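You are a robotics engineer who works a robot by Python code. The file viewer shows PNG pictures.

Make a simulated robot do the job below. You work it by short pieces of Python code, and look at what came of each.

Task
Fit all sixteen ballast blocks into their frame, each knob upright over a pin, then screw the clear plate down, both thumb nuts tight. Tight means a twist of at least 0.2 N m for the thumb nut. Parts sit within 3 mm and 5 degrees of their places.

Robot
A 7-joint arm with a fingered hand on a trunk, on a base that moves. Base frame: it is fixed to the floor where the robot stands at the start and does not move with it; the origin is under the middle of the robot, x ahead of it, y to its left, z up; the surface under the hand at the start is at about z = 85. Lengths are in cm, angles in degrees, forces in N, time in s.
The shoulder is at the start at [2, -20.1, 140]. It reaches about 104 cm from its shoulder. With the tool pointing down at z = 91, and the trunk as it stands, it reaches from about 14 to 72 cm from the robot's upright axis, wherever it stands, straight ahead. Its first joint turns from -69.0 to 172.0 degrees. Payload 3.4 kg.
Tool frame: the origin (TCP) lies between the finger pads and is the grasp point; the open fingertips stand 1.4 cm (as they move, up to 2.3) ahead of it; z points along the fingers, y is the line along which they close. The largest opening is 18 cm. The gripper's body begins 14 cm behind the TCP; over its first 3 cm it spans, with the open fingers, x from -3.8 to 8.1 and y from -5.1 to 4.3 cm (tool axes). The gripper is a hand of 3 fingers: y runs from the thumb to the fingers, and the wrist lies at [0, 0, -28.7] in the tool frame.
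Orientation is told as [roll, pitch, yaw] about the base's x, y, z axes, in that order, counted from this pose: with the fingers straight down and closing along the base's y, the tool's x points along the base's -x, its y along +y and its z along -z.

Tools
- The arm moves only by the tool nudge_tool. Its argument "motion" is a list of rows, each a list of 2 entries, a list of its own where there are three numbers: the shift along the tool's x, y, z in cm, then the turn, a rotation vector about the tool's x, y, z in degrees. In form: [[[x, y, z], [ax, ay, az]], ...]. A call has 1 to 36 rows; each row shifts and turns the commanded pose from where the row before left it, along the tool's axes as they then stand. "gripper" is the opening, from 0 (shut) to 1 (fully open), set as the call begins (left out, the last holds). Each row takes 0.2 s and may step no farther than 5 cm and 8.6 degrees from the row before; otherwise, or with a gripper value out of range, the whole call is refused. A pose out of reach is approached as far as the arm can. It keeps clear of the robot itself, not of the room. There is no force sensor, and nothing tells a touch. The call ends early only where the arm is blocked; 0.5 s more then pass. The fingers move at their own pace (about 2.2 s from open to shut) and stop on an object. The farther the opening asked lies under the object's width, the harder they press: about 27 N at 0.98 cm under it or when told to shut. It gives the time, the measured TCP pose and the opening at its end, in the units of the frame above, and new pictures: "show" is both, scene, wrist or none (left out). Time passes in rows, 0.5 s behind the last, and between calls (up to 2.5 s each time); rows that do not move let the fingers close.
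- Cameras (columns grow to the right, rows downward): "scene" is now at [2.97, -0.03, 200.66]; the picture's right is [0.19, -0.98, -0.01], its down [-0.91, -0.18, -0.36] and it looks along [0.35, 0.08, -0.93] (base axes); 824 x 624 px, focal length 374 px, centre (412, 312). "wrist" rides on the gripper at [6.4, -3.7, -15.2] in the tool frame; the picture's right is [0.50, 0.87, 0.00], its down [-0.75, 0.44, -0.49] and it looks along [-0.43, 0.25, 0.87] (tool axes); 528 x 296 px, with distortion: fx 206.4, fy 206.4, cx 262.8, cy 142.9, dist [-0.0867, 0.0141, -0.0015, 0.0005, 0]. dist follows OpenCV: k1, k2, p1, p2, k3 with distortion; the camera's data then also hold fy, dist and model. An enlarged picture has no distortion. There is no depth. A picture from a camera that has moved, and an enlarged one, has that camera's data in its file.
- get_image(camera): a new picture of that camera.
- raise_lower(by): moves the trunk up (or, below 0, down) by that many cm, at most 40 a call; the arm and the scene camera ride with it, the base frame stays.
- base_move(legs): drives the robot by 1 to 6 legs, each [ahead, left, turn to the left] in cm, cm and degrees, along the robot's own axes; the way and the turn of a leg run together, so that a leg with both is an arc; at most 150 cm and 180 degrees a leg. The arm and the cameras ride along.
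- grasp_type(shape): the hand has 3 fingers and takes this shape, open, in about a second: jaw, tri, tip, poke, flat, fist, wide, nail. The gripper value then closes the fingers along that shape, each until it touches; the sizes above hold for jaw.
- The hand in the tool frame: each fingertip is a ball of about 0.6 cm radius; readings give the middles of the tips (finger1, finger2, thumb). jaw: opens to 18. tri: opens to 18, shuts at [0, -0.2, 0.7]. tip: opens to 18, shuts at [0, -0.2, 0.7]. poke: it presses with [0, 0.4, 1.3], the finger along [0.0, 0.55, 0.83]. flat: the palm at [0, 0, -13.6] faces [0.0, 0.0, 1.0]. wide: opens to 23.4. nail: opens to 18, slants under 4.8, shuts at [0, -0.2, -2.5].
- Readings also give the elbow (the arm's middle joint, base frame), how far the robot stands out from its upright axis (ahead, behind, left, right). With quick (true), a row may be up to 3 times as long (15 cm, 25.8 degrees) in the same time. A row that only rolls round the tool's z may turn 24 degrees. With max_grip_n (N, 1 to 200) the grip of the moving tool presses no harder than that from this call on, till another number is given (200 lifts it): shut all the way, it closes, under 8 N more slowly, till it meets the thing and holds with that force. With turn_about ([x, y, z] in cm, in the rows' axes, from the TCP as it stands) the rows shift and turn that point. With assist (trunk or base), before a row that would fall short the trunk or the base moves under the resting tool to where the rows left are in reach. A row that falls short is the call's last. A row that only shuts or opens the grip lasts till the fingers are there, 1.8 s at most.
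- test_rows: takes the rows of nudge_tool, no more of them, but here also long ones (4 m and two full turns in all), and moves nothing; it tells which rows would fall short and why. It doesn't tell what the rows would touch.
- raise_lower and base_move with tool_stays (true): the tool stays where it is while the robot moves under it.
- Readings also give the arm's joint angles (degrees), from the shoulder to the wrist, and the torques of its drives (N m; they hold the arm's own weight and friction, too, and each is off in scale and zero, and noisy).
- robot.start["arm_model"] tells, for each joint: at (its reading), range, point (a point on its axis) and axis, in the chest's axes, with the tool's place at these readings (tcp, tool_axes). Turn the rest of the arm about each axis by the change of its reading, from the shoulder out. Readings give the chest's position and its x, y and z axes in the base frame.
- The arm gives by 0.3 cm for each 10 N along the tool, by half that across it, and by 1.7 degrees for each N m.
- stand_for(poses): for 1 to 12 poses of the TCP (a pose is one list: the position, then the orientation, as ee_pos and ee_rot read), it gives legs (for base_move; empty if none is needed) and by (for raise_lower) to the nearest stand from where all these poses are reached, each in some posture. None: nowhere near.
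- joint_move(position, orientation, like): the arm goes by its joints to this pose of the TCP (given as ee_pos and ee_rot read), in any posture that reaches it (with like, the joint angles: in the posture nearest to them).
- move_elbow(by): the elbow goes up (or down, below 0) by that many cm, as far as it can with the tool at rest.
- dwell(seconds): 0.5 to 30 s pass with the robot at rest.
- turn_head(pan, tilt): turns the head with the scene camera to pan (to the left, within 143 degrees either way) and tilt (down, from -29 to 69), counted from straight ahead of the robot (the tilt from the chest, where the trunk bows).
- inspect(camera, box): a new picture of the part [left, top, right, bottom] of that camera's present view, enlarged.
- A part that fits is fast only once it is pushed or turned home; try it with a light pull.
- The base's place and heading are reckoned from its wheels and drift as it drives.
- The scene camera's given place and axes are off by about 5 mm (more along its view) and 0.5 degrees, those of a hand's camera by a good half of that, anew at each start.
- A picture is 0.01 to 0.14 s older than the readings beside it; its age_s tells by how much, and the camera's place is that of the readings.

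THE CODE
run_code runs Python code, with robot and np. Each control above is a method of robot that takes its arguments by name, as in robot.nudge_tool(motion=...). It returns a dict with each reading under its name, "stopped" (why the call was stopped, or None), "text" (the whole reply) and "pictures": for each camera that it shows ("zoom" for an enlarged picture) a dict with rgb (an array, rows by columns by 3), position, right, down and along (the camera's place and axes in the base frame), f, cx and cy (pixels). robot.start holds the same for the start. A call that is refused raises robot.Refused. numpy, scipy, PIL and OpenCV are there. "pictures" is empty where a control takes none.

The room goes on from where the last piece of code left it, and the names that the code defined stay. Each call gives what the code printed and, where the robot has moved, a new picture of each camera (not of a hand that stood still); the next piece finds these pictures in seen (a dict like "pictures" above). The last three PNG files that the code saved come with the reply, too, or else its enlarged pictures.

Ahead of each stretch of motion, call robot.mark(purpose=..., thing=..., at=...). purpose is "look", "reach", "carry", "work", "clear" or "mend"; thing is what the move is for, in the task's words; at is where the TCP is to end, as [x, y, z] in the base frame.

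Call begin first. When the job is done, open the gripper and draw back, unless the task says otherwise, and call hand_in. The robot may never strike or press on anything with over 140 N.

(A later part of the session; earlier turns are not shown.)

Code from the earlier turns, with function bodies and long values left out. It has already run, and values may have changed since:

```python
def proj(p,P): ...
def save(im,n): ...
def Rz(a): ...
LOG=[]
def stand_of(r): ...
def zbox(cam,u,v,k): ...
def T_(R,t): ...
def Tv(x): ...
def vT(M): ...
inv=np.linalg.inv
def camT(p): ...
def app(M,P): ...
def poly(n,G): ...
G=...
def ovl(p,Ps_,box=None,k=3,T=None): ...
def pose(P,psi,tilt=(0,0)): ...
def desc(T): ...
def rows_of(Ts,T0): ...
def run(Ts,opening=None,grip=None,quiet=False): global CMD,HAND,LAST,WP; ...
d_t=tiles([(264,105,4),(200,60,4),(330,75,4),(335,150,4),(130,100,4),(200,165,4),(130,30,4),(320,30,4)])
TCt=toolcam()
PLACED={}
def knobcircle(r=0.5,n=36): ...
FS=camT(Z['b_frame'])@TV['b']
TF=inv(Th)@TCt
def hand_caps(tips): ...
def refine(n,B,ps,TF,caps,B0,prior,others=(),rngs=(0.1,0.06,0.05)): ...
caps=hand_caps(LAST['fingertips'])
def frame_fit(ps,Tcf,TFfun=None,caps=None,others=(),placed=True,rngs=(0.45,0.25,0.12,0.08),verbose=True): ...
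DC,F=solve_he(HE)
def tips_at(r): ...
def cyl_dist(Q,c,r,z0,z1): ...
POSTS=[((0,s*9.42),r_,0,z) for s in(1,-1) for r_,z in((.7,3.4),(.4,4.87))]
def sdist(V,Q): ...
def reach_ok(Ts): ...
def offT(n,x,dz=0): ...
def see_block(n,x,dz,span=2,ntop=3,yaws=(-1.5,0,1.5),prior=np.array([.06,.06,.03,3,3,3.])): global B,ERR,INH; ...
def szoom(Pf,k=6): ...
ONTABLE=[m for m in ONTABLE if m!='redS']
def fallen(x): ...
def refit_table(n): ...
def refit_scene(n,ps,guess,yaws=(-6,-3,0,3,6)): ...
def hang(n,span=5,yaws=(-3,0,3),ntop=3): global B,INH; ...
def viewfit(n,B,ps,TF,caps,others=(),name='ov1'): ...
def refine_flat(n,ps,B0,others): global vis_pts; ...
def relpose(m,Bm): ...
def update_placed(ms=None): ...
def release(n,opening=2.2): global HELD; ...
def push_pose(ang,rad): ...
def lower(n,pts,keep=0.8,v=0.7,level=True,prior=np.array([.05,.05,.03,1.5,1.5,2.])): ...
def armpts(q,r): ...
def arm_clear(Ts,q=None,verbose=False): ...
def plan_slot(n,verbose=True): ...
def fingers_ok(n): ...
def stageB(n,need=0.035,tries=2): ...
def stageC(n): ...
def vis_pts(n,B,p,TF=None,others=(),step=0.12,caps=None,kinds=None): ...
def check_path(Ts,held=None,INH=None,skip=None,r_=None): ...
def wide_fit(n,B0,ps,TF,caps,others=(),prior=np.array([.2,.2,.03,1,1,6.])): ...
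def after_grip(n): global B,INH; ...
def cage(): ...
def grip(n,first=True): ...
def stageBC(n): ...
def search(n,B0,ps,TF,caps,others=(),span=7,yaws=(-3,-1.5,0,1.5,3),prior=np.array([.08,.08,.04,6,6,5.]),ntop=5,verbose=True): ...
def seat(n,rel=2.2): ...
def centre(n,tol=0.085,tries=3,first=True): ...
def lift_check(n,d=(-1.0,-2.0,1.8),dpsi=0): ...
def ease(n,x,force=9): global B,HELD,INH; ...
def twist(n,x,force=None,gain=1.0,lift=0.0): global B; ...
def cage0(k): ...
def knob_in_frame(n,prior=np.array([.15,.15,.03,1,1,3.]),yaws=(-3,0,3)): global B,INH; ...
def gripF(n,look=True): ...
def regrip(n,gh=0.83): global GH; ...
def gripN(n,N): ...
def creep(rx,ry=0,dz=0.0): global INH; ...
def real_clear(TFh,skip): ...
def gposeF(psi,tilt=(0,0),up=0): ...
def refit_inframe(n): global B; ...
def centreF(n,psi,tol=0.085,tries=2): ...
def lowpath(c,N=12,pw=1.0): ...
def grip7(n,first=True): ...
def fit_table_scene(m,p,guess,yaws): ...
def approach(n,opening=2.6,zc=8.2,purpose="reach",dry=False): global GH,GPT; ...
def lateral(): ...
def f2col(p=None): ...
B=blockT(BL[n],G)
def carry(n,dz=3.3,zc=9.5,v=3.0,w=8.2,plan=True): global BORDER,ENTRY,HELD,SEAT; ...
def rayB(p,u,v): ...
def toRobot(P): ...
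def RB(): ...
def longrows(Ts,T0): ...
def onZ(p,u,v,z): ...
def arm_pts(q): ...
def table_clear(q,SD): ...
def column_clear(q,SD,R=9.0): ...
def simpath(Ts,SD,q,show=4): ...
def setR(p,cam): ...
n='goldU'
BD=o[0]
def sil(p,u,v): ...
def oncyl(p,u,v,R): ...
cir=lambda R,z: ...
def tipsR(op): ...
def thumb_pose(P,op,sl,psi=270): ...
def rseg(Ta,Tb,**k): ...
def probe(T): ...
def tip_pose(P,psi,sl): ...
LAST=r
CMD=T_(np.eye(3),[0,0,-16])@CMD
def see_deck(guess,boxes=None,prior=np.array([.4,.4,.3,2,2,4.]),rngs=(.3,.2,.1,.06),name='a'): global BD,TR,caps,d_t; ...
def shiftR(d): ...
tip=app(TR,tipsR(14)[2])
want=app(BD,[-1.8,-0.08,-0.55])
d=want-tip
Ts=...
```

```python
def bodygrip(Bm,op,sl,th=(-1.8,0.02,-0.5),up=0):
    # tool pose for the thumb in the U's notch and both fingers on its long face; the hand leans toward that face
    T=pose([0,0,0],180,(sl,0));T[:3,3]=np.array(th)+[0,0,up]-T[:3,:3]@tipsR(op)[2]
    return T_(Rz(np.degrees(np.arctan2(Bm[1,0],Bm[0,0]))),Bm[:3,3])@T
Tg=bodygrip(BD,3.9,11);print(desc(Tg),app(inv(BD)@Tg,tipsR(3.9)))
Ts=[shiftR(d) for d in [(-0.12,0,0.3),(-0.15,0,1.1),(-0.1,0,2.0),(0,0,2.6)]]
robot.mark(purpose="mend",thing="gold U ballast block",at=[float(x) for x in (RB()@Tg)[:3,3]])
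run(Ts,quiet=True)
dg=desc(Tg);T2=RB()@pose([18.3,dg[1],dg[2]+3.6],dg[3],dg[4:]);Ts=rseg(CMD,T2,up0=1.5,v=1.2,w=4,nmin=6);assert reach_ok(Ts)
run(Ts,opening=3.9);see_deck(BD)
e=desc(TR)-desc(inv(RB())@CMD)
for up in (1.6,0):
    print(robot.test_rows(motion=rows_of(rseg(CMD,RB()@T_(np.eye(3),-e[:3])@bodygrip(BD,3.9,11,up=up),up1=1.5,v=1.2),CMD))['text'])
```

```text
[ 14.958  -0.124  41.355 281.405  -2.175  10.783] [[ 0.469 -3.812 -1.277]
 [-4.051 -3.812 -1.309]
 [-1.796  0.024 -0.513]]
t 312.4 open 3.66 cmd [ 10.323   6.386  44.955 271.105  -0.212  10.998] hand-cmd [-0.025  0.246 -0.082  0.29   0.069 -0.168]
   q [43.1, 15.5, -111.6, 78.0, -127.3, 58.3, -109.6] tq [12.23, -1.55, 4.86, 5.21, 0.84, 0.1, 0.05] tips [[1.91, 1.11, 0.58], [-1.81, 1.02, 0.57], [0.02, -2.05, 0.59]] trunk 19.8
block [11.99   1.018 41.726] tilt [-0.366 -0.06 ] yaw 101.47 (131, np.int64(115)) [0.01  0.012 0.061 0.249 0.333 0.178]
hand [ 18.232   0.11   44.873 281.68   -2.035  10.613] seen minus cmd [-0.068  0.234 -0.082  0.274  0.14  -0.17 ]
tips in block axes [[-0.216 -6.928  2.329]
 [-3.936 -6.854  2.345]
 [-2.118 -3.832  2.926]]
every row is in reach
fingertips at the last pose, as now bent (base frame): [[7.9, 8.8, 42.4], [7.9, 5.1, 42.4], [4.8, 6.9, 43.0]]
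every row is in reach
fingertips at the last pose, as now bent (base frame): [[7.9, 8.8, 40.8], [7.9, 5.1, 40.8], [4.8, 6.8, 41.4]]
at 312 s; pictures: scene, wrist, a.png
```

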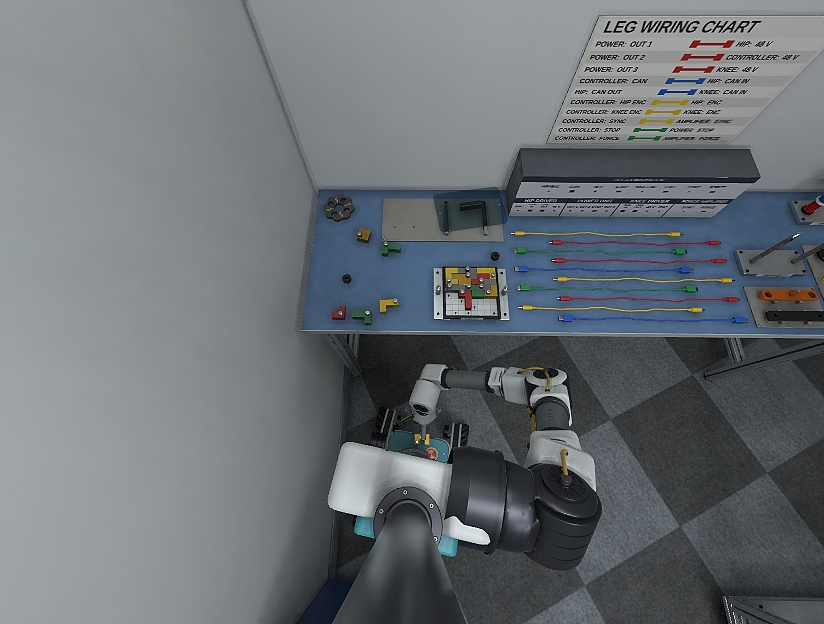

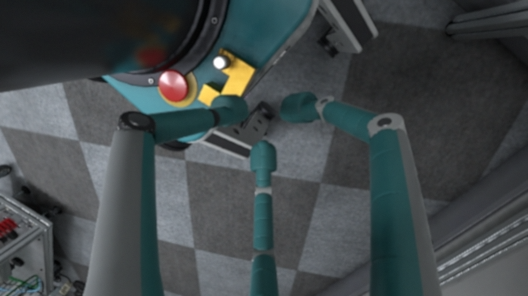

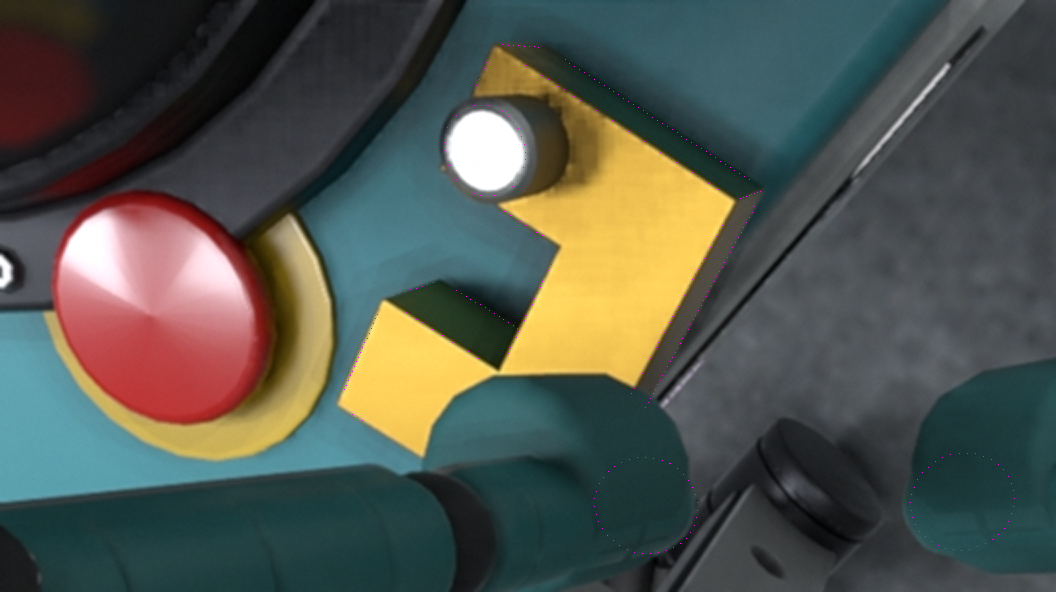

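```python
Ts=rseg(CMD,RB()@T_(np.eye(3),-e[:3])@bodygrip(BD,3.9,11,up=1.9),up1=0.8,v=1.1)
run(Ts,opening=4.25);see_deck(BD)
```

```text
t 314.3 open 4.35 cmd [  7.055   6.65   43.397 271.167  -0.224  10.998] hand-cmd [-0.025  0.216  0.039  0.142  0.08  -0.243]
   q [40.4, 15.1, -113.0, 78.0, -130.6, 57.2, -106.5] tq [10.84, -1.45, 4.84, 5.01, 0.87, -0.18, 0.05] tips [[2.36, 1.34, 0.69], [-2.42, 1.39, 0.74], [-0.02, -2.81, 0.66]] trunk 19.8
block [12.061  1.016 42.022] tilt [ 0.735 -1.564] yaw 101.21 (113, np.int64(100)) [0.015 0.008 0.051 0.521 0.309 0.166]
hand [ 14.975  -0.244  43.436 281.594  -2.022  10.538] seen minus cmd [-0.063  0.205  0.038  0.127  0.164 -0.242]
tips in block axes [[ 0.581 -3.782  0.503]
 [-4.199 -3.852  0.574]
 [-1.803  0.281  1.34 ]]
at 314 s; pictures: scene, wrist, a.png
```

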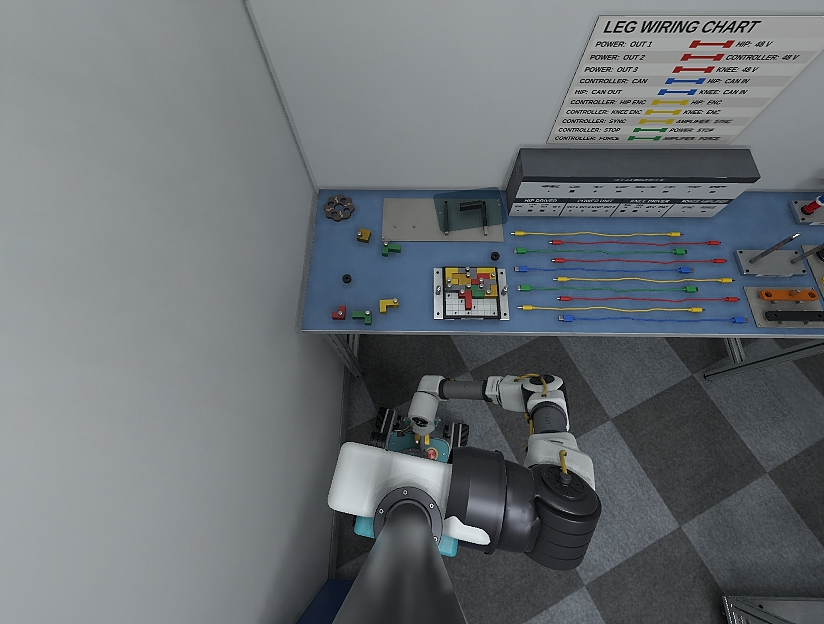

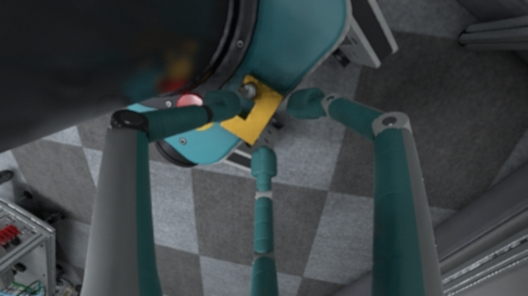

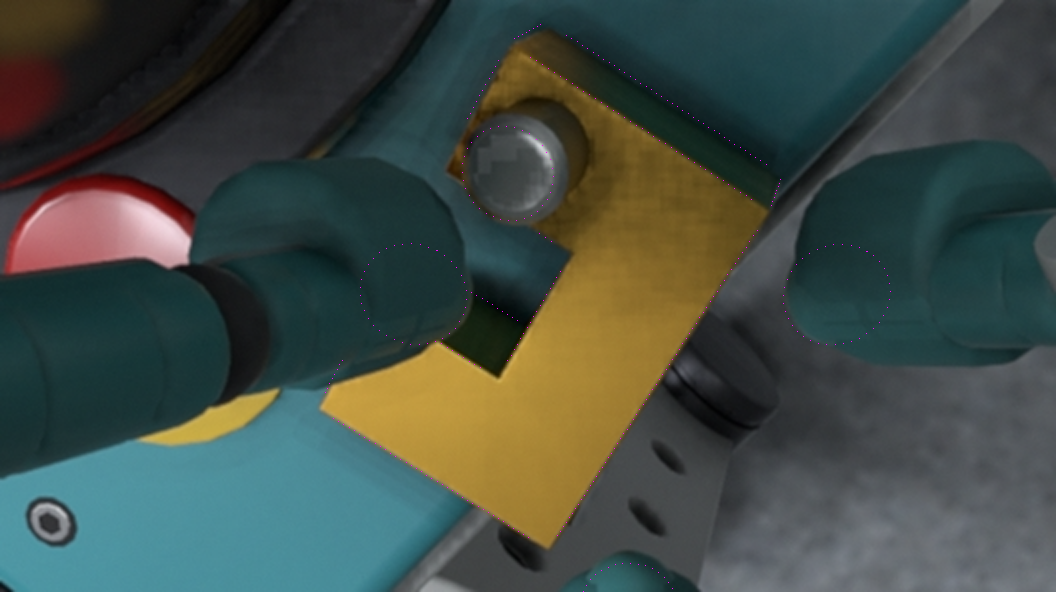

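```python
Ts=[shiftR((0,0,-z)) for z in (0.35,0.95,1.5,1.88)];assert reach_ok(Ts)
run(Ts,quiet=True);run([CMD],opening=0,grip=7);see_deck(BD)
```

```text
would fall short: row 4 (row 4: the arm would meet the robot's body; short by 0.4 cm and 0.0 degrees; no clear posture reaches the last pose from here; it does with the base -7.1 cm ahead and 7.1 to the left; it does with the tool turned by [15.0, 0.0, -3.0] degrees about the base axes; with assist 
Traceback (most recent call last):
  File "code174", line 1, in <module>
    Ts=[shiftR((0,0,-z)) for z in (0.35,0.95,1.5,1.88)];assert reach_ok(Ts)
                                                               ~~~~~~~~^^^^
AssertionError
at 314 s; pictures: scene, wrist
```

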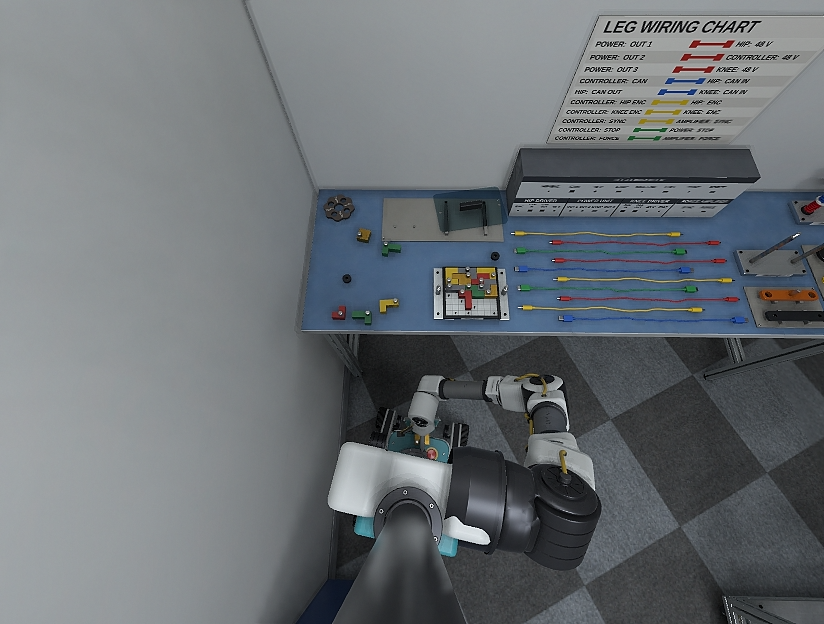

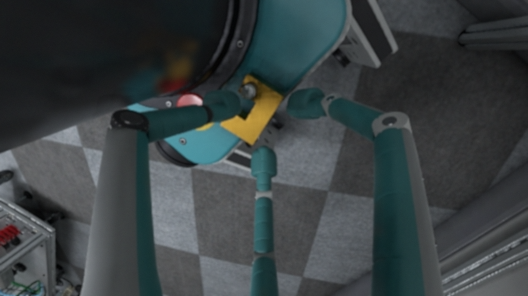

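```python
tc=app(inv(RB())@CMD,LAST['fingertips']);print(tc)
def leanpose(ds,dz,dx=0):
    Tr=inv(RB())@CMD;p=app(Tr,[0,-2.3,0.7]);ax=Rz(11.4)@[0,1,0]
    return RB()@T_(np.eye(3),p+[0,0,-dz]+dx*(Rz(11.4)@[1,0,0]))@Tv([0,0,0,*(ds*ax)])@T_(np.eye(3),-p)@Tr
for ds in (0,-1.5,-3,-4.5):
    for dx in (0,0.15):
        o=[]
        for dz in (1.6,1.7,1.8,1.9,2.0,2.1):
            T=leanpose(ds,dz,dx);t=robot.test_rows(motion=rows_of([leanpose(ds/2,dz/2,dx),T],CMD))['text'];o.append('ok' if t.startswith('every') else 'NO')
        print(ds,dx,o)
```

```text
[[15.728  2.1   42.464]
 [16.717 -2.577 42.406]
 [12.215 -1.042 43.286]]
0 0 ['ok', 'ok', 'NO', 'NO', 'NO', 'NO']
0 0.15 ['ok', 'ok', 'ok', 'NO', 'NO', 'NO']
-1.5 0 ['ok', 'ok', 'ok', 'NO', 'NO', 'NO']
-1.5 0.15 ['ok', 'ok', 'ok', 'ok', 'NO', 'NO']
-3 0 ['ok', 'ok', 'ok', 'ok', 'NO', 'NO']
-3 0.15 ['ok', 'ok', 'ok', 'ok', 'ok', 'NO']
-4.5 0 ['ok', 'ok', 'ok', 'ok', 'ok', 'NO']
-4.5 0.15 ['ok', 'ok', 'ok', 'ok', 'ok', 'ok']
at 314 s; pictures: scene, wrist
```

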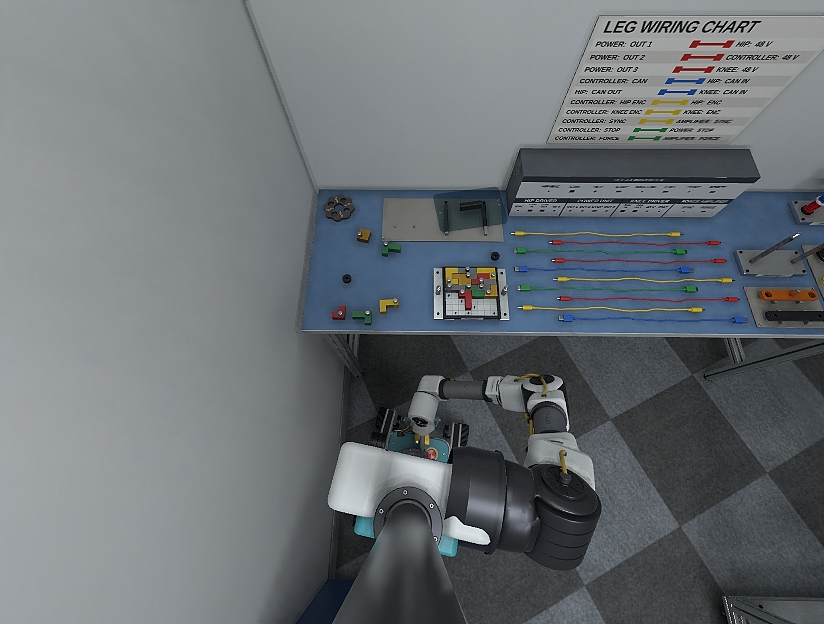

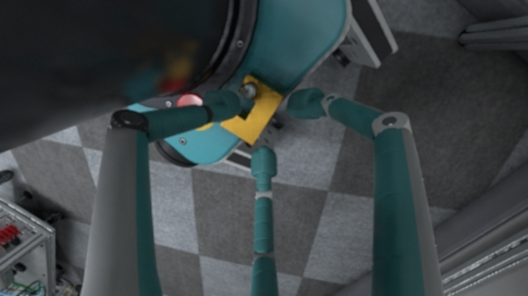

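```python
Ts=[leanpose(-4*u,1.85*u) for u in (0.18,0.5,0.8,1)];assert reach_ok(Ts)
run(Ts,quiet=True);run([CMD],opening=0,grip=7);see_deck(BD)
```

```text
t 317.1 open 1.66 cmd [  7.032   6.649  41.713 271.166  -0.147   6.998] hand-cmd [ 0.007  0.391  0.108  0.172  0.232 -0.012]
   q [38.9, 14.7, -113.8, 77.5, -136.7, 55.4, -102.5] tq [9.55, -1.58, 3.42, 6.02, 1.01, 0.1, 0.08] tips [[0.8, 0.63, 0.75], [-0.8, 0.63, 0.81], [0.01, -2.16, 0.72]] trunk 19.8
block [11.987  1.165 41.883] tilt [ 0.171 -0.71 ] yaw 101.08 (97, np.int64(90)) [0.013 0.006 0.039 0.339 0.295 0.228]
hand [ 14.952  -0.071  41.822 281.625  -1.123   6.872] seen minus cmd [-0.062  0.382  0.108  0.158  0.273  0.012]
tips in block axes [[-0.984 -3.2   -0.864]
 [-2.585 -3.208 -0.911]
 [-1.797 -0.441 -0.491]]
at 317 s; pictures: scene, wrist, a.png
```

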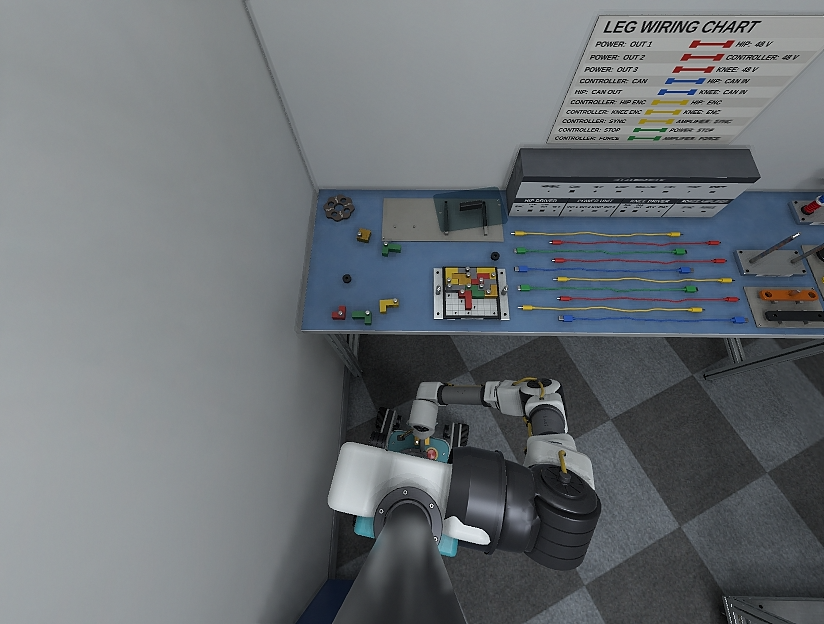

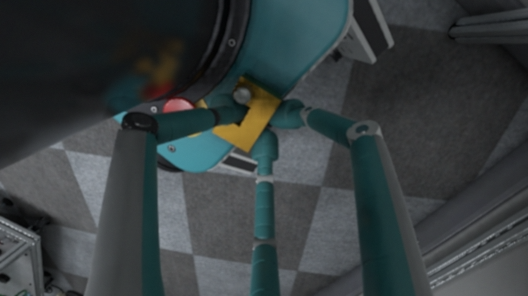

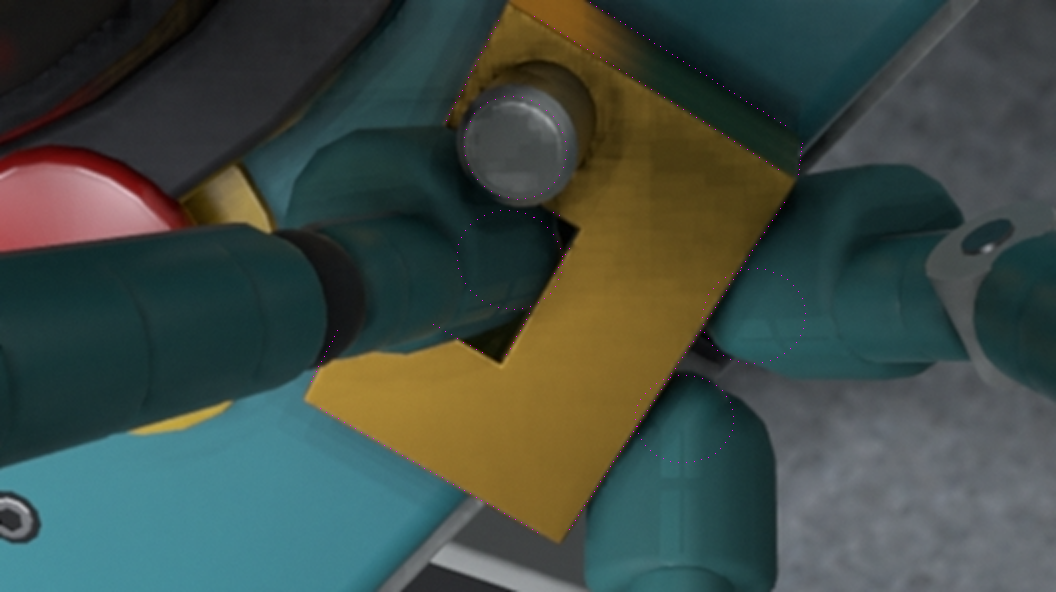

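```python
run([CMD],opening=0,grip=20,quiet=True);print(LAST['opening'],LAST['fingertips'])
Ts=[shiftR((0,0,z)) for z in (0.25,0.7,1.15,1.5)]
run(Ts);see_deck(T_(np.eye(3),[0,0,1.45])@BD,prior=np.array([.4,.4,.3,6,6,4.]));INH=inv(TR)@BD
```

```text
1.71 [[0.29, 0.54, 0.74], [-0.36, 0.43, 0.53], [-0.06, -1.85, 0.57]]
t 319.1 open 1.71 cmd [  7.032   6.649  43.213 271.166  -0.147   6.998] hand-cmd [-0.049  0.161 -0.009  0.077  0.22  -0.027]
   q [40.1, 15.7, -113.9, 80.9, -137.0, 57.1, -101.0] tq [11.6, -2.3, 5.22, 6.06, 1.13, 0.07, 0.01] tips [[0.29, 0.54, 0.74], [-0.36, 0.43, 0.53], [-0.06, -1.85, 0.57]] trunk 19.8
block [12.08   0.902 43.388] tilt [4.353 0.534] yaw 101.23 (78, np.int64(69)) [0.017 0.007 0.049 0.424 0.283 0.314]
hand [ 14.938  -0.307  43.205 281.53   -1.132   6.854] seen minus cmd [-0.077  0.146 -0.009  0.063  0.264 -0.005]
tips in block axes [[-1.452 -3.079 -0.741]
 [-2.102 -2.982 -0.526]
 [-1.814 -0.701 -0.464]]
at 319 s; pictures: scene, wrist, a.png
```

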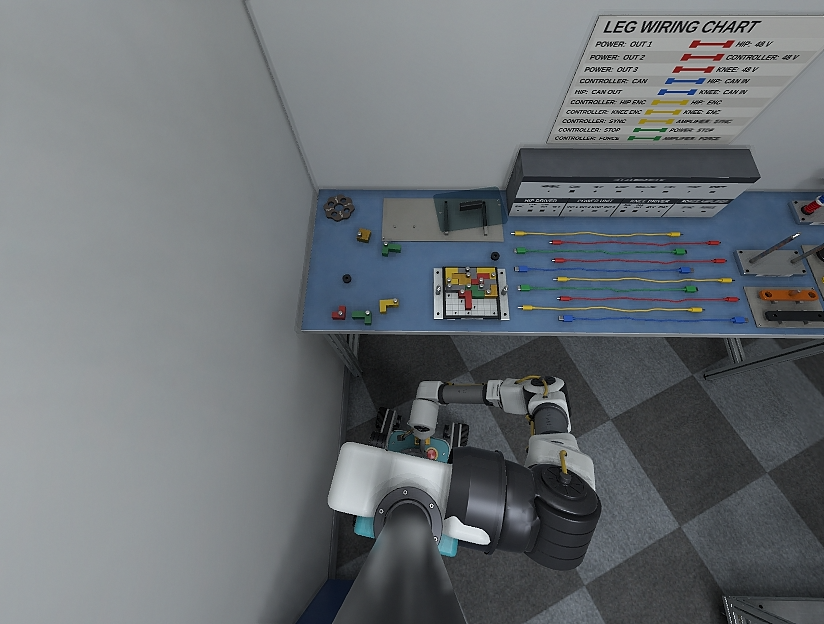

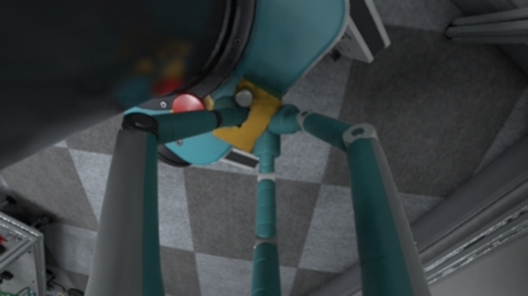

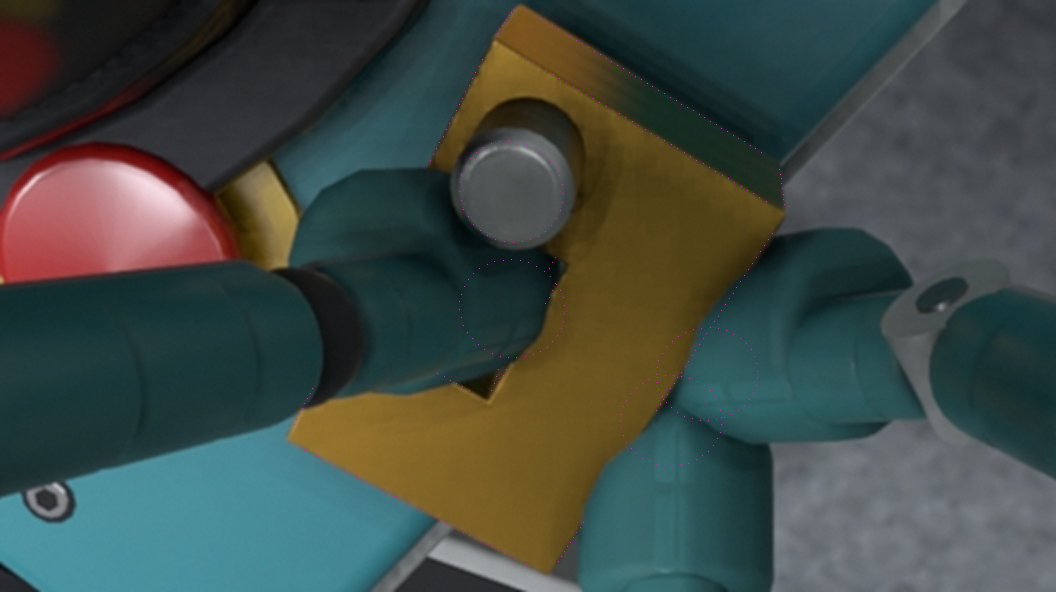

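```python
F0=F.copy();FS0=FS.copy();Cc_=None
def chestT(r):
    R=np.array(r['chest axes']).T;u,_,v=np.linalg.svd(R);return T_(u@v,r['chest position'])
r0=[r for r in LOG if abs(r['time_s']-296.9)<0.05][-1];CH0=chestT(r0);Cch=inv(CH0)@F0@inv(FS0)@CH0
def refind_frame():
    global F,FS
    S=robot.get_image(camera='scene')['pictures']['scene'];p=zbox('scene',*proj(S,FS[:3,3]),6);oth=list(PLACED.items());far=T_(np.eye(3),[0,0,300])@pose([0,0,0],0)
    best=None;T=frame_fit([p],inv(camT(p))@FS,lambda T:far,hand_caps(tipsR(2)),oth,rngs=(0.8,0.5,0.3,0.15,0.1));p['Tcf']=T
    FS=camT(p)@T;CH=chestT(LAST);F=CH@Cch@inv(CH)@FS;print('FS',vT(inv(FS0)@FS),'F',vT(inv(F0)@F))
    g=np.arange(-7.2,7.21,1.8);t=np.linspace(-7.2,7.2,90)
    save(ovl(p,[np.c_[t,t*0+y,t*0] for y in g]+[np.c_[t*0+x,t,t*0] for x in g]+[app(Bm,knobcircle()[0]) for m,Bm in oth],(200,120,640,500),2),'a');return p
pf=refind_frame()
```

```text
   frame fit: grid 135 edges 263 med 0.13
FS [-0.198  0.442 -0.106  0.061  0.07   0.214] F [-0.189  0.308 -0.004  0.029 -0.021  0.2  ]
at 319 s; pictures: a.png
```

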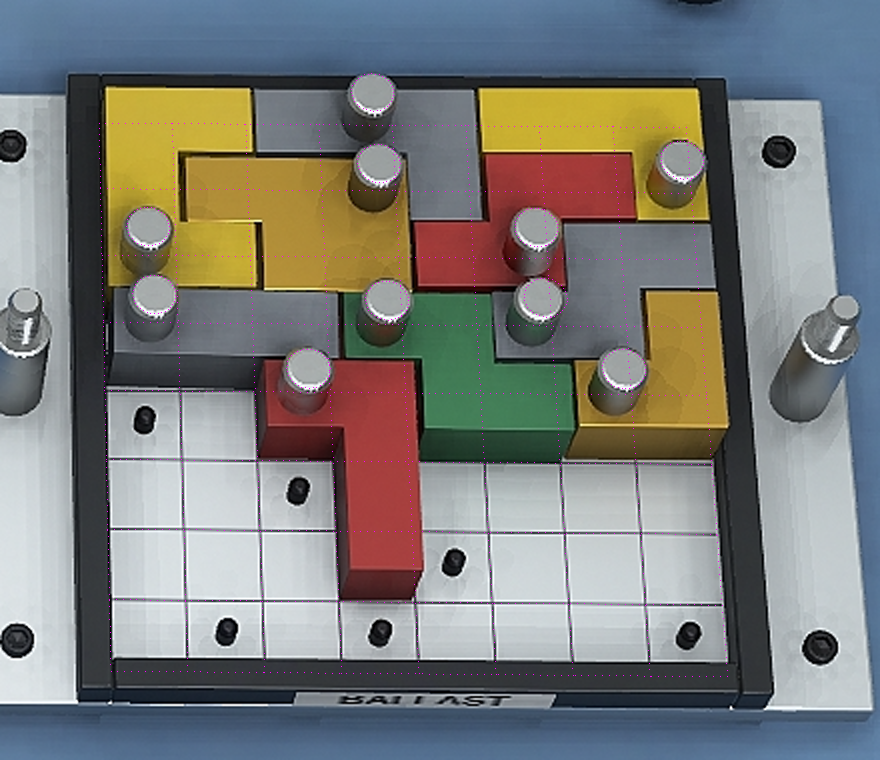

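```python
from scipy.interpolate import CubicSpline
def spline_path(Ta,Tb,via,v=3.2,w=6,ease=(3,4),rot=(0,1)):
    a=desc(Ta);b=desc(Tb);P=np.array([a[:3]]+list(via)+[b[:3]],float);s=np.r_[0,np.cumsum(np.linalg.norm(np.diff(P,axis=0),axis=1)**0.75)]
    X=CubicSpline(s,P,bc_type='natural')(np.linspace(0,s[-1],600));L=np.r_[0,np.cumsum(np.linalg.norm(np.diff(X,axis=0),axis=1))];u=np.clip((L/L[-1]-rot[0])/(rot[1]-rot[0]),0,1)[:,None]
    O=a[3:]+(b[3:]-a[3:])*u;S_=np.r_[0,np.cumsum(np.maximum(np.diff(L)/v,np.linalg.norm(np.diff(O,axis=0),axis=1)/w)+1e-9)];n_=int(np.ceil(S_[-1]))
    while True:
        i=np.arange(n_);wt=np.minimum(1,np.minimum((i+1)/ease[0],(n_-i)/ease[1]))
        if S_[-1]/wt.sum()*wt.max()<=1: break
        n_+=1
    ss=np.cumsum(wt)/wt.sum()*S_[-1];Y=np.c_[X,O];Y=np.stack([np.interp(ss,S_,Y[:,k]) for k in range(6)],1)
    return [pose(y[:3],y[3],y[4:]) for y in Y]
ENTRY=np.array([-1.7,-0.1,0.0]);Tend=F@offT(n,ENTRY,3.2)@inv(INH);print(desc(Tend),desc(CMD))
pe=Tend[:3,3];Ts=spline_path(CMD,Tend,[(9.5,6,49),(13,4,60),(17,1.5,76),(23,-2,90),(31,-6,94.2),(pe[0]-1,pe[1]+0.5,pe[2]+1.3)],v=3.4,ease=(4,6),rot=(0.3,0.9))
print(len(Ts));q,w=simpath(Ts,stand_of(LAST),np.array(LAST['joint angles']),3);print(w,reach_ok(Ts))
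print(np.round([desc(T)[:3] for T in Ts],1))
```

```text
[ 39.92   -8.764  90.994 270.714  -0.092   2.515] [  7.032   6.649  43.213 271.166  -0.147   6.998]
25
2 [  43.   19. -114.   89. -134.   60. -100.] 0.0 table [12.3  7.9  8.   8.2 14.5 19.5 21.1] col [19.  12.2  4.5  3.9 -0.2  3. ] elbow [ 26. -29. -28.]
5 [  52.   24. -111.  103. -128.   68.  -99.] 0.0 table [12.7  6.4  4.7  4.9 11.3 11.9 17.1] col [23.3 15.7  8.   7.4  3.3  5.9] elbow [ 30. -32. -23.]
8 [  61.   29. -107.  115. -121.   75.  -98.] 0.0 table [15.5  9.4  5.1  5.3  9.8  7.9 14.7] col [26.6 18.3 10.7 10.2  6.1  8.2] elbow [ 32. -35. -18.]
11 [  70.   33. -102.  123. -111.   81.  -98.] 0.0 table [19.8 15.1 12.6 12.8  8.7  5.6 15.1] col [29.1 20.5 12.9 12.7  8.8 10.5] elbow [ 34. -38. -12.]
14 [  79.   37.  -95.  126.  -99.   87. -102.] 0.0 table [25.1 22.  21.4 21.6 10.9  3.8 18.6] col [31.5 23.8 16.2 16.2 12.4 13.7] elbow [ 34. -40.  -6.]
17 [  86.   42.  -90.  120.  -90.   91. -113.] 0.0 table [29.8 27.3 28.3 28.5 14.5  4.7 21.3] col [34.5 30.5 22.7 23.1 19.4 20.2] elbow [ 33. -42.  -2.]
20 [  87.   41.  -89.  105.  -90.   91. -127.] 0.0 table [30.2 27.8 29.3 29.5 14.8  4.5 20.5] col [37.3 37.9 31.7 32.2 28.6 29.2] elbow [ 33. -42.  -1.]
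23 [  86.   39.  -90.   97.  -92.   89. -133.] 0.0 table [29.  26.1 26.9 27.1 12.4  2.1 18.1] col [37.7 40.3 36.1 36.5 33.  33.6] elbow [ 34. -41.  -2.]
24 [  85.   39.  -90.   96.  -92.   89. -134.] 0.0 table [28.8 25.8 26.5 26.7 12.   1.7 17.6] col [37.7 40.4 36.4 36.9 33.3 33.9] elbow [ 34. -41.  -2.]
1.7 True
[[ 7.4  6.6 44. ]
 [ 8.1  6.4 45.5]
 [ 9.   6.2 47.8]
 [10.2  5.7 51. ]
 [11.3  5.1 54.1]
 [12.3  4.5 57.3]
 [13.1  3.9 60.5]
 [14.   3.4 63.7]
 [14.7  2.9 67. ]
 [15.5  2.4 70.2]
 [16.3  1.9 73.5]
 [17.2  1.4 76.7]
 [18.1  0.8 79.9]
 [19.2  0.2 83.1]
 [20.5 -0.5 86.1]
 [22.1 -1.5 88.9]
 [24.2 -2.7 91.3]
 [26.7 -4.1 93. ]
 [29.6 -5.5 94. ]
 [32.8 -6.6 94.2]
 [35.5 -7.3 93.8]
 [37.6 -7.8 93.1]
 [38.9 -8.3 92.3]
 [39.6 -8.6 91.4]
 [39.9 -8.8 91. ]]
at 319 s; pictures: scene, wrist
```

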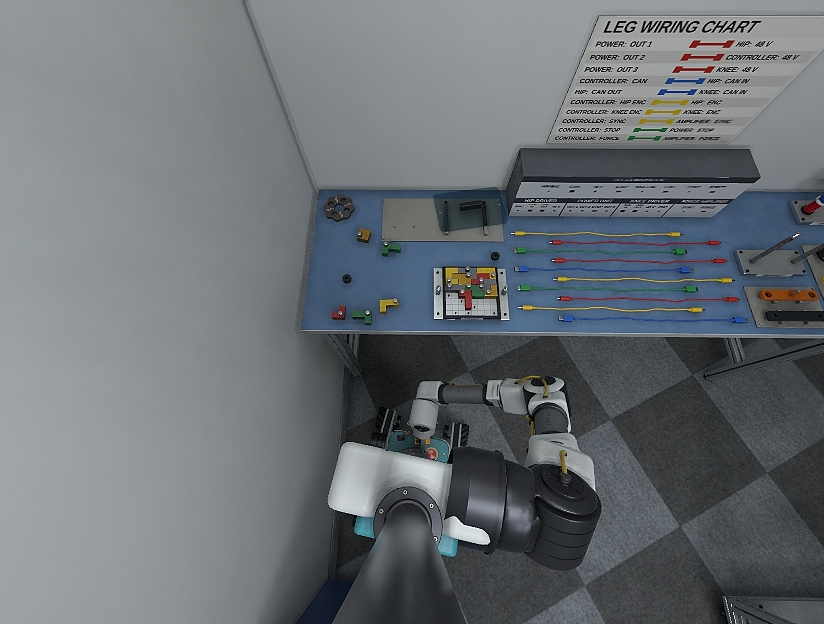

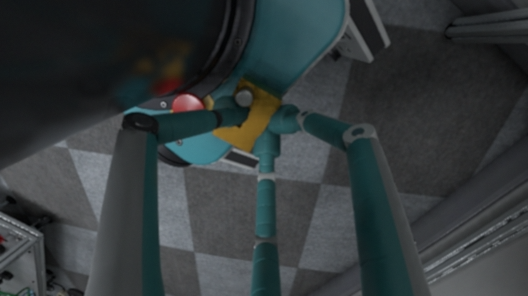

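```python
run([shiftR((0.1,0,0.5))],opening=0,grip=16);I0=INH.copy();see_deck(T_(np.eye(3),[0.1,0,0.5])@BD,prior=np.array([.3,.3,.15,4,4,4.]));INH=inv(TR)@BD;print(vT(inv(I0)@INH))
```

```text
t 319.9 open 1.73 cmd [  7.13    6.632  43.713 271.166  -0.147   6.998] hand-cmd [-0.165  0.357  0.076  0.093  0.173 -0.03 ]
   q [40.5, 15.9, -113.8, 81.9, -136.9, 57.8, -100.7] tq [11.88, -1.21, 5.02, 6.16, 1.12, 0.03, 0.07] tips [[0.29, 0.54, 0.74], [-0.36, 0.43, 0.53], [-0.06, -1.85, 0.57]] trunk 19.8
block [12.022  1.063 43.947] tilt [3.806 0.763] yaw 101.69 (80, np.int64(69)) [0.015 0.006 0.045 0.401 0.297 0.306]
hand [ 14.889  -0.135  43.79  281.545  -1.178   6.844] seen minus cmd [-0.225  0.319  0.076  0.079  0.218 -0.016]
tips in block axes [[-1.462 -3.07  -0.75 ]
 [-2.113 -2.97  -0.536]
 [-1.807 -0.692 -0.454]]
[-0.009  0.008 -0.025 -0.491  0.287  0.423]
at 320 s; pictures: scene, wrist, a.png
```

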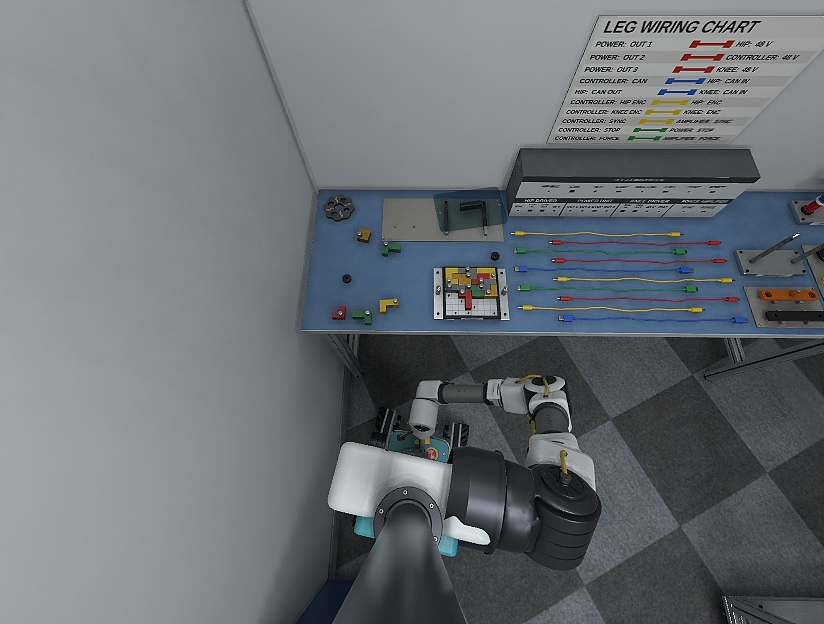

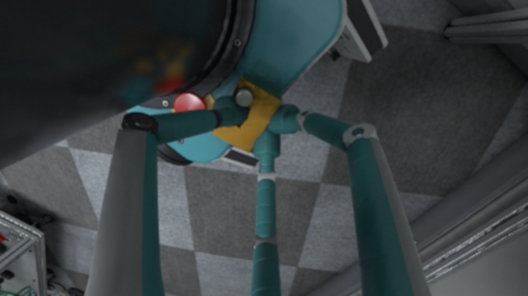

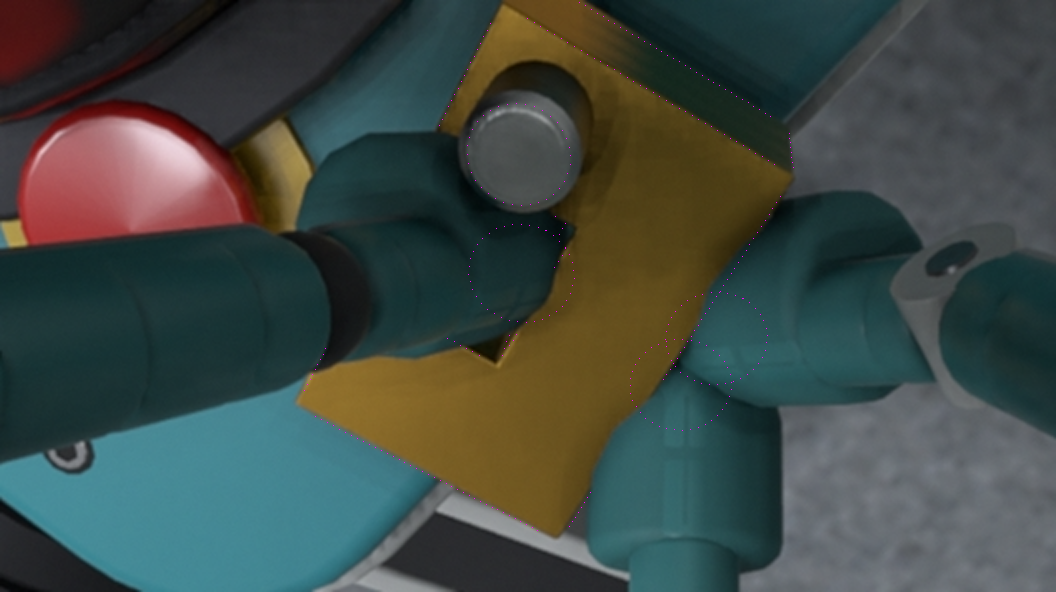

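```python
Tend=F@offT(n,ENTRY,3.2)@inv(INH);pe=Tend[:3,3]
Ts=spline_path(CMD,Tend,[(9.5,6,49),(13,4,60),(17,1.5,76),(23,-2,90),(31,-6,94.2),(pe[0]-1,pe[1]+0.5,pe[2]+1.3)],v=3.4,ease=(4,6),rot=(0.3,0.9))
assert reach_ok(Ts)
robot.mark(purpose="carry",thing="gold U ballast block",at=[float(x) for x in (F@offT(n,ENTRY,0.5)@inv(INH))[:3,3]])
run(Ts);HELD=LAST['opening']>1.0
if n in ONTABLE: ONTABLE.remove(n)
if HELD:
    I0=INH.copy();GH=0.0;see_block(n,ENTRY,3.2,span=4,ntop=4,yaws=(-3,0,3),prior=np.array([.15,.15,.1,5,5,5.]));print(vT(inv(I0)@INH),app(inv(INH),LAST['fingertips']))
```

```text
t 325.9 open 1.7 cmd [ 39.916  -8.774  90.988 270.298   0.211   3.008] hand-cmd [ 0.176  0.343 -0.029  0.16   0.121  0.208]
   q [86.1, 37.5, -87.5, 95.8, -92.7, 91.3, -132.6] tq [22.71, -0.11, 10.73, 0.99, 1.31, 0.11, 0.08] tips [[0.29, 0.54, 0.74], [-0.36, 0.43, 0.53], [-0.06, -1.85, 0.57]] trunk 19.8
   frame fit: grid 102 edges 255 med 0.15
   seen minus read [-0.133 -0.052  0.04   0.041 -0.077 -0.025] seen minus cmd [0.046 0.287 0.011 0.188 0.083 0.157] scene [ 0.019 -0.009 -0.018 -0.128 -0.016 -0.008]
     fit [ 0.026 -0.023  0.024  0.754 -0.685 -0.613] 262 253 247
   foot err [0.032 0.331 0.044] rot [ 0.774  0.912 -0.429] bottom z 3.14 3.27 gaps {'redL': -0.09} wall 0.19
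[ 0.026 -0.024  0.023  0.754 -0.683 -0.614] [[-1.464 -3.072 -0.715]
 [-2.113 -2.976 -0.495]
 [-1.831 -0.694 -0.446]]
at 326 s; pictures: scene, wrist, ov1.png
```

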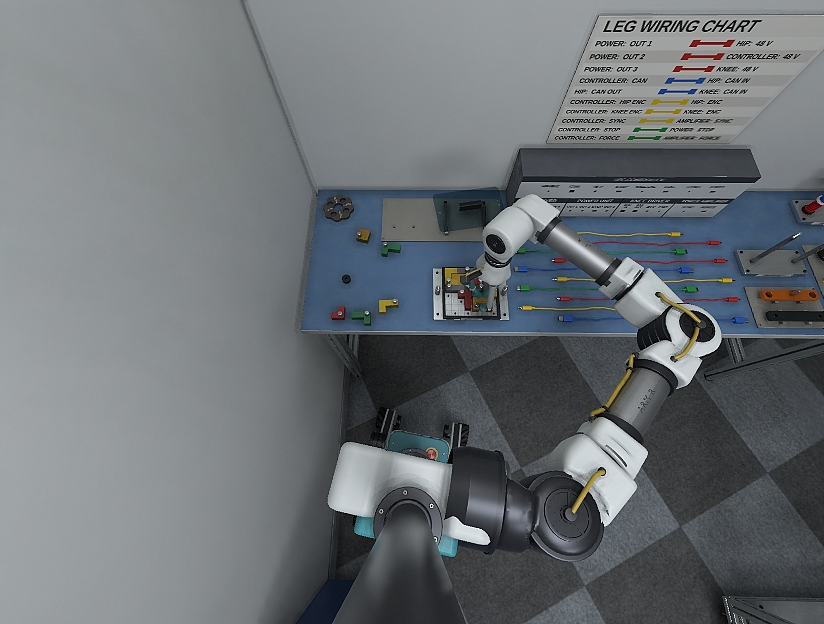

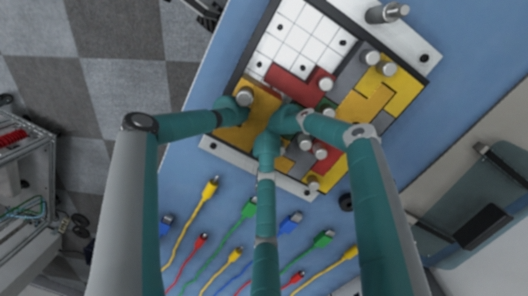

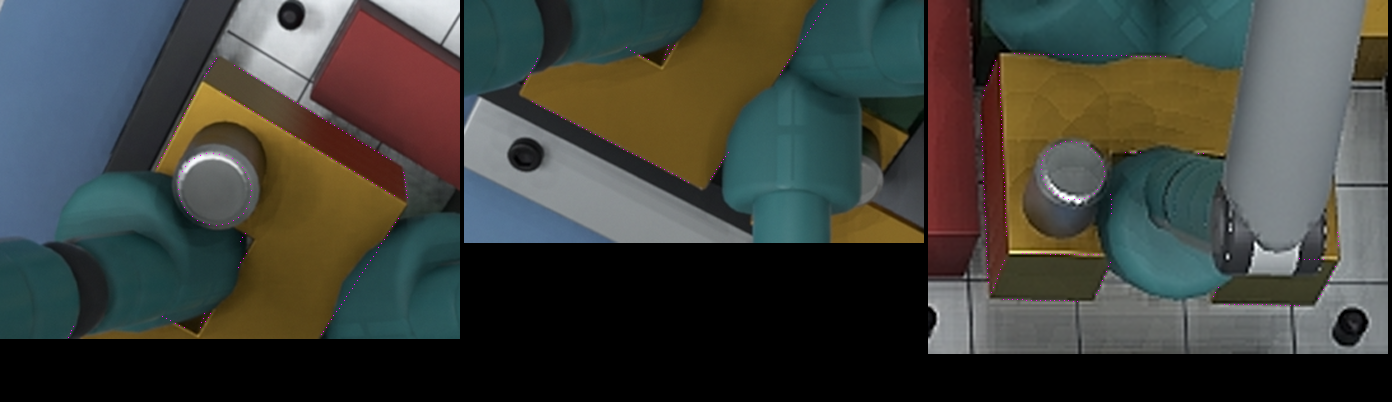

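```python
F=F@T_(np.eye(3),[0.05,-0.24,0]);ENTRY=np.array([-1.62,-0.15,0.0]);SEAT=np.array([-1.62,-0.02,0.0])
print([real_clear(offT(n,SEAT,0.6)@inv(INH),n)])
lower(n,[(ENTRY,2.3),(ENTRY,1.5),(SEAT,0.72)],keep=1.0,v=0.65,prior=np.array([.06,.06,.04,2,2,2.]))
```

```text
[[np.float64(1.84), np.float64(0.45), np.float64(3.66)]]
t 327.5 open 1.7 q [84.4, 37.6, -88.6, 96.2, -95.4, 89.3, -132.7] tq [21.6, 0.31, 10.25, 0.63, 0.99, -0.06, 0.1]
   frame fit: grid 92 edges 202 med 0.13
   seen minus read [ 0.036 -0.291  0.046  0.024 -0.073 -0.095] seen minus cmd [ 0.065 -0.019  0.055  0.322  0.107  0.118] scene [ 0.008 -0.004  0.009 -0.071  0.031 -0.009]
     fit [ 0.001  0.001 -0.002  0.079 -0.214  0.067] 229 207 196
   foot err [-0.037 -0.063  0.041] rot [0.244 0.041 0.198] bottom z 0.74 0.77 gaps {'redL': 0.21} wall 0.23
at 328 s; pictures: scene, wrist, ov1.png
```

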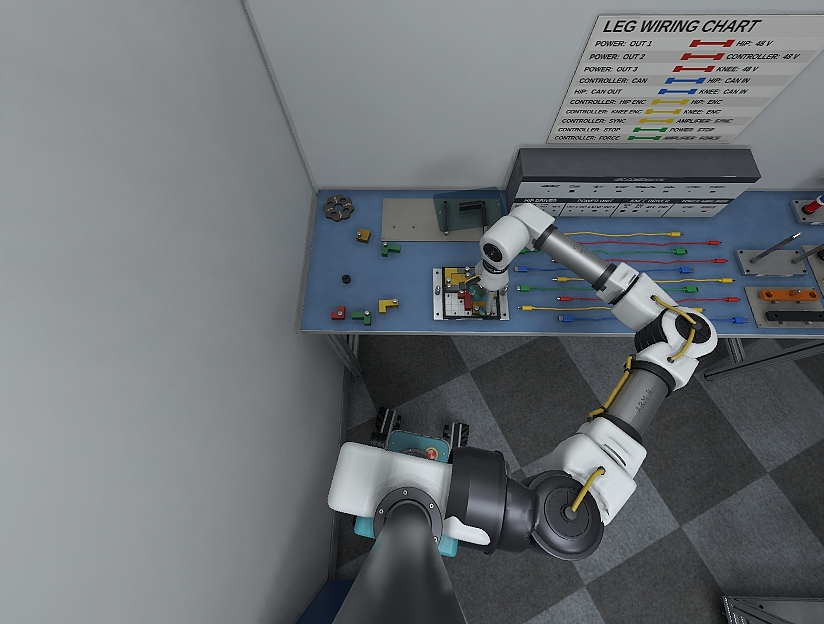

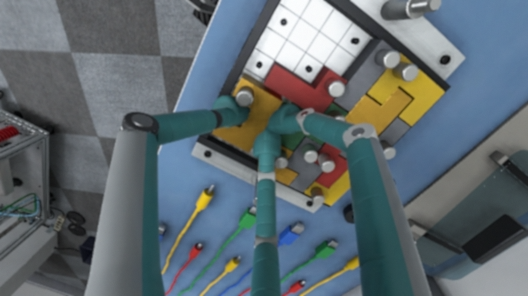

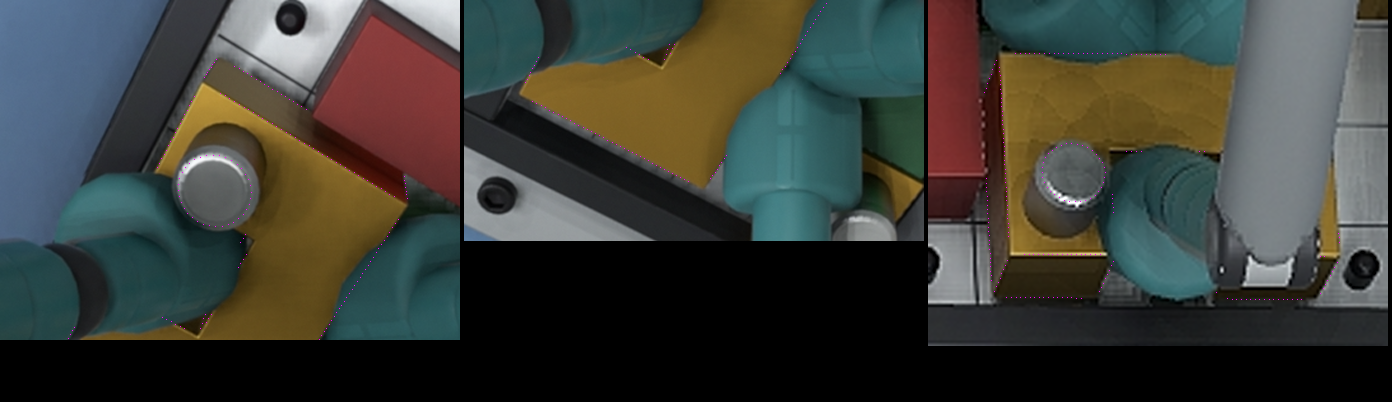

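```python
def prism_d(m,Bm,Q):
    L=app(inv(Bm),Q);d=sdist(poly(m,G),L[:,:2]);z=L[:,2];return np.where(z>0,np.hypot(np.maximum(d,0),z),d).min()
def link_clear(TFh,tips,skip=None,extra=()):
    c=hand_caps(tips);o=[]
    for k in range(3):
        a,b,r=c[4*k];Q=app(TFh,np.linspace(a,b,14));bs=[(m,Bm) for m,Bm in PLACED.items() if m!=skip]+list(extra)
        o.append((round(float(min(prism_d(m,Bm,Q) for m,Bm in bs))-0.62,2),round(float(min(cyl_dist(Q,*ob).min() for ob in POSTS+[(Bm[:2,3],0.6,1.9,Bm[2,3]+1.4) for m,Bm in bs]))-0.62,2)))
    return o
def rest_pose(g,dy=0,a=7.4,dz=0): return T_(np.eye(3),[0,-1.12,0.55+dz])@Tv([0,0,0,a,0,0])@T_(np.eye(3),[0,1.12,-0.55])@offT(n,(-g,dy,0),0.55)
def movedF(Bt): return F@(Bt@inv(B)@TF)@inv(TF)@inv(F)@CMD if False else CMD@inv(TF)@Bt@inv(B)@TF
Bt=rest_pose(1.62,0.0);TFt=Bt@inv(B)@TF
print(link_clear(TFt,LAST['fingertips']),link_clear(T_(np.eye(3),[-0.25,0,0])@TFt,tipsR(3.3)),app(inv(Bt)@T_(np.eye(3),[-0.25,0,0])@TFt,tipsR(3.3)))
Ts=[movedF(rest_pose(1.63,-0.03,1.2,0.15)),movedF(rest_pose(1.62,0,3.6,0.08)),movedF(rest_pose(1.62,0,6.0,0.02)),movedF(rest_pose(1.62,0,7.3,-0.03))]
run(Ts,quiet=True);see_block(n,SEAT,0.55,span=2,prior=np.array([.08,.08,.05,3,3,2.]))
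```

```text
[(0.44, 1.79), (0.54, 0.27), (2.38, 3.64)] [(0.16, 1.48), (0.02, 0.47), (2.41, 4.34)] [[ 0.244 -3.426 -0.708]
 [-3.756 -3.455 -0.659]
 [-1.779  0.022 -0.549]]
   frame fit: grid 101 edges 212 med 0.16
   seen minus read [ 0.091 -0.386  0.007  0.072 -0.101 -0.122] seen minus cmd [ 0.085 -0.017  0.115  0.222 -0.008 -0.149] scene [ 0.003  0.004  0.01  -0.071  0.017 -0.024]
     fit [-0.032  0.005  0.103  0.448 -2.32   0.019] 232 208 158
   foot err [0.012 0.054 0.152] rot [ 9.501  0.144 -0.036] bottom z -0.04 0.84 gaps {'redL': 0.1} wall 0.28
at 329 s; pictures: scene, wrist, ov1.png
```

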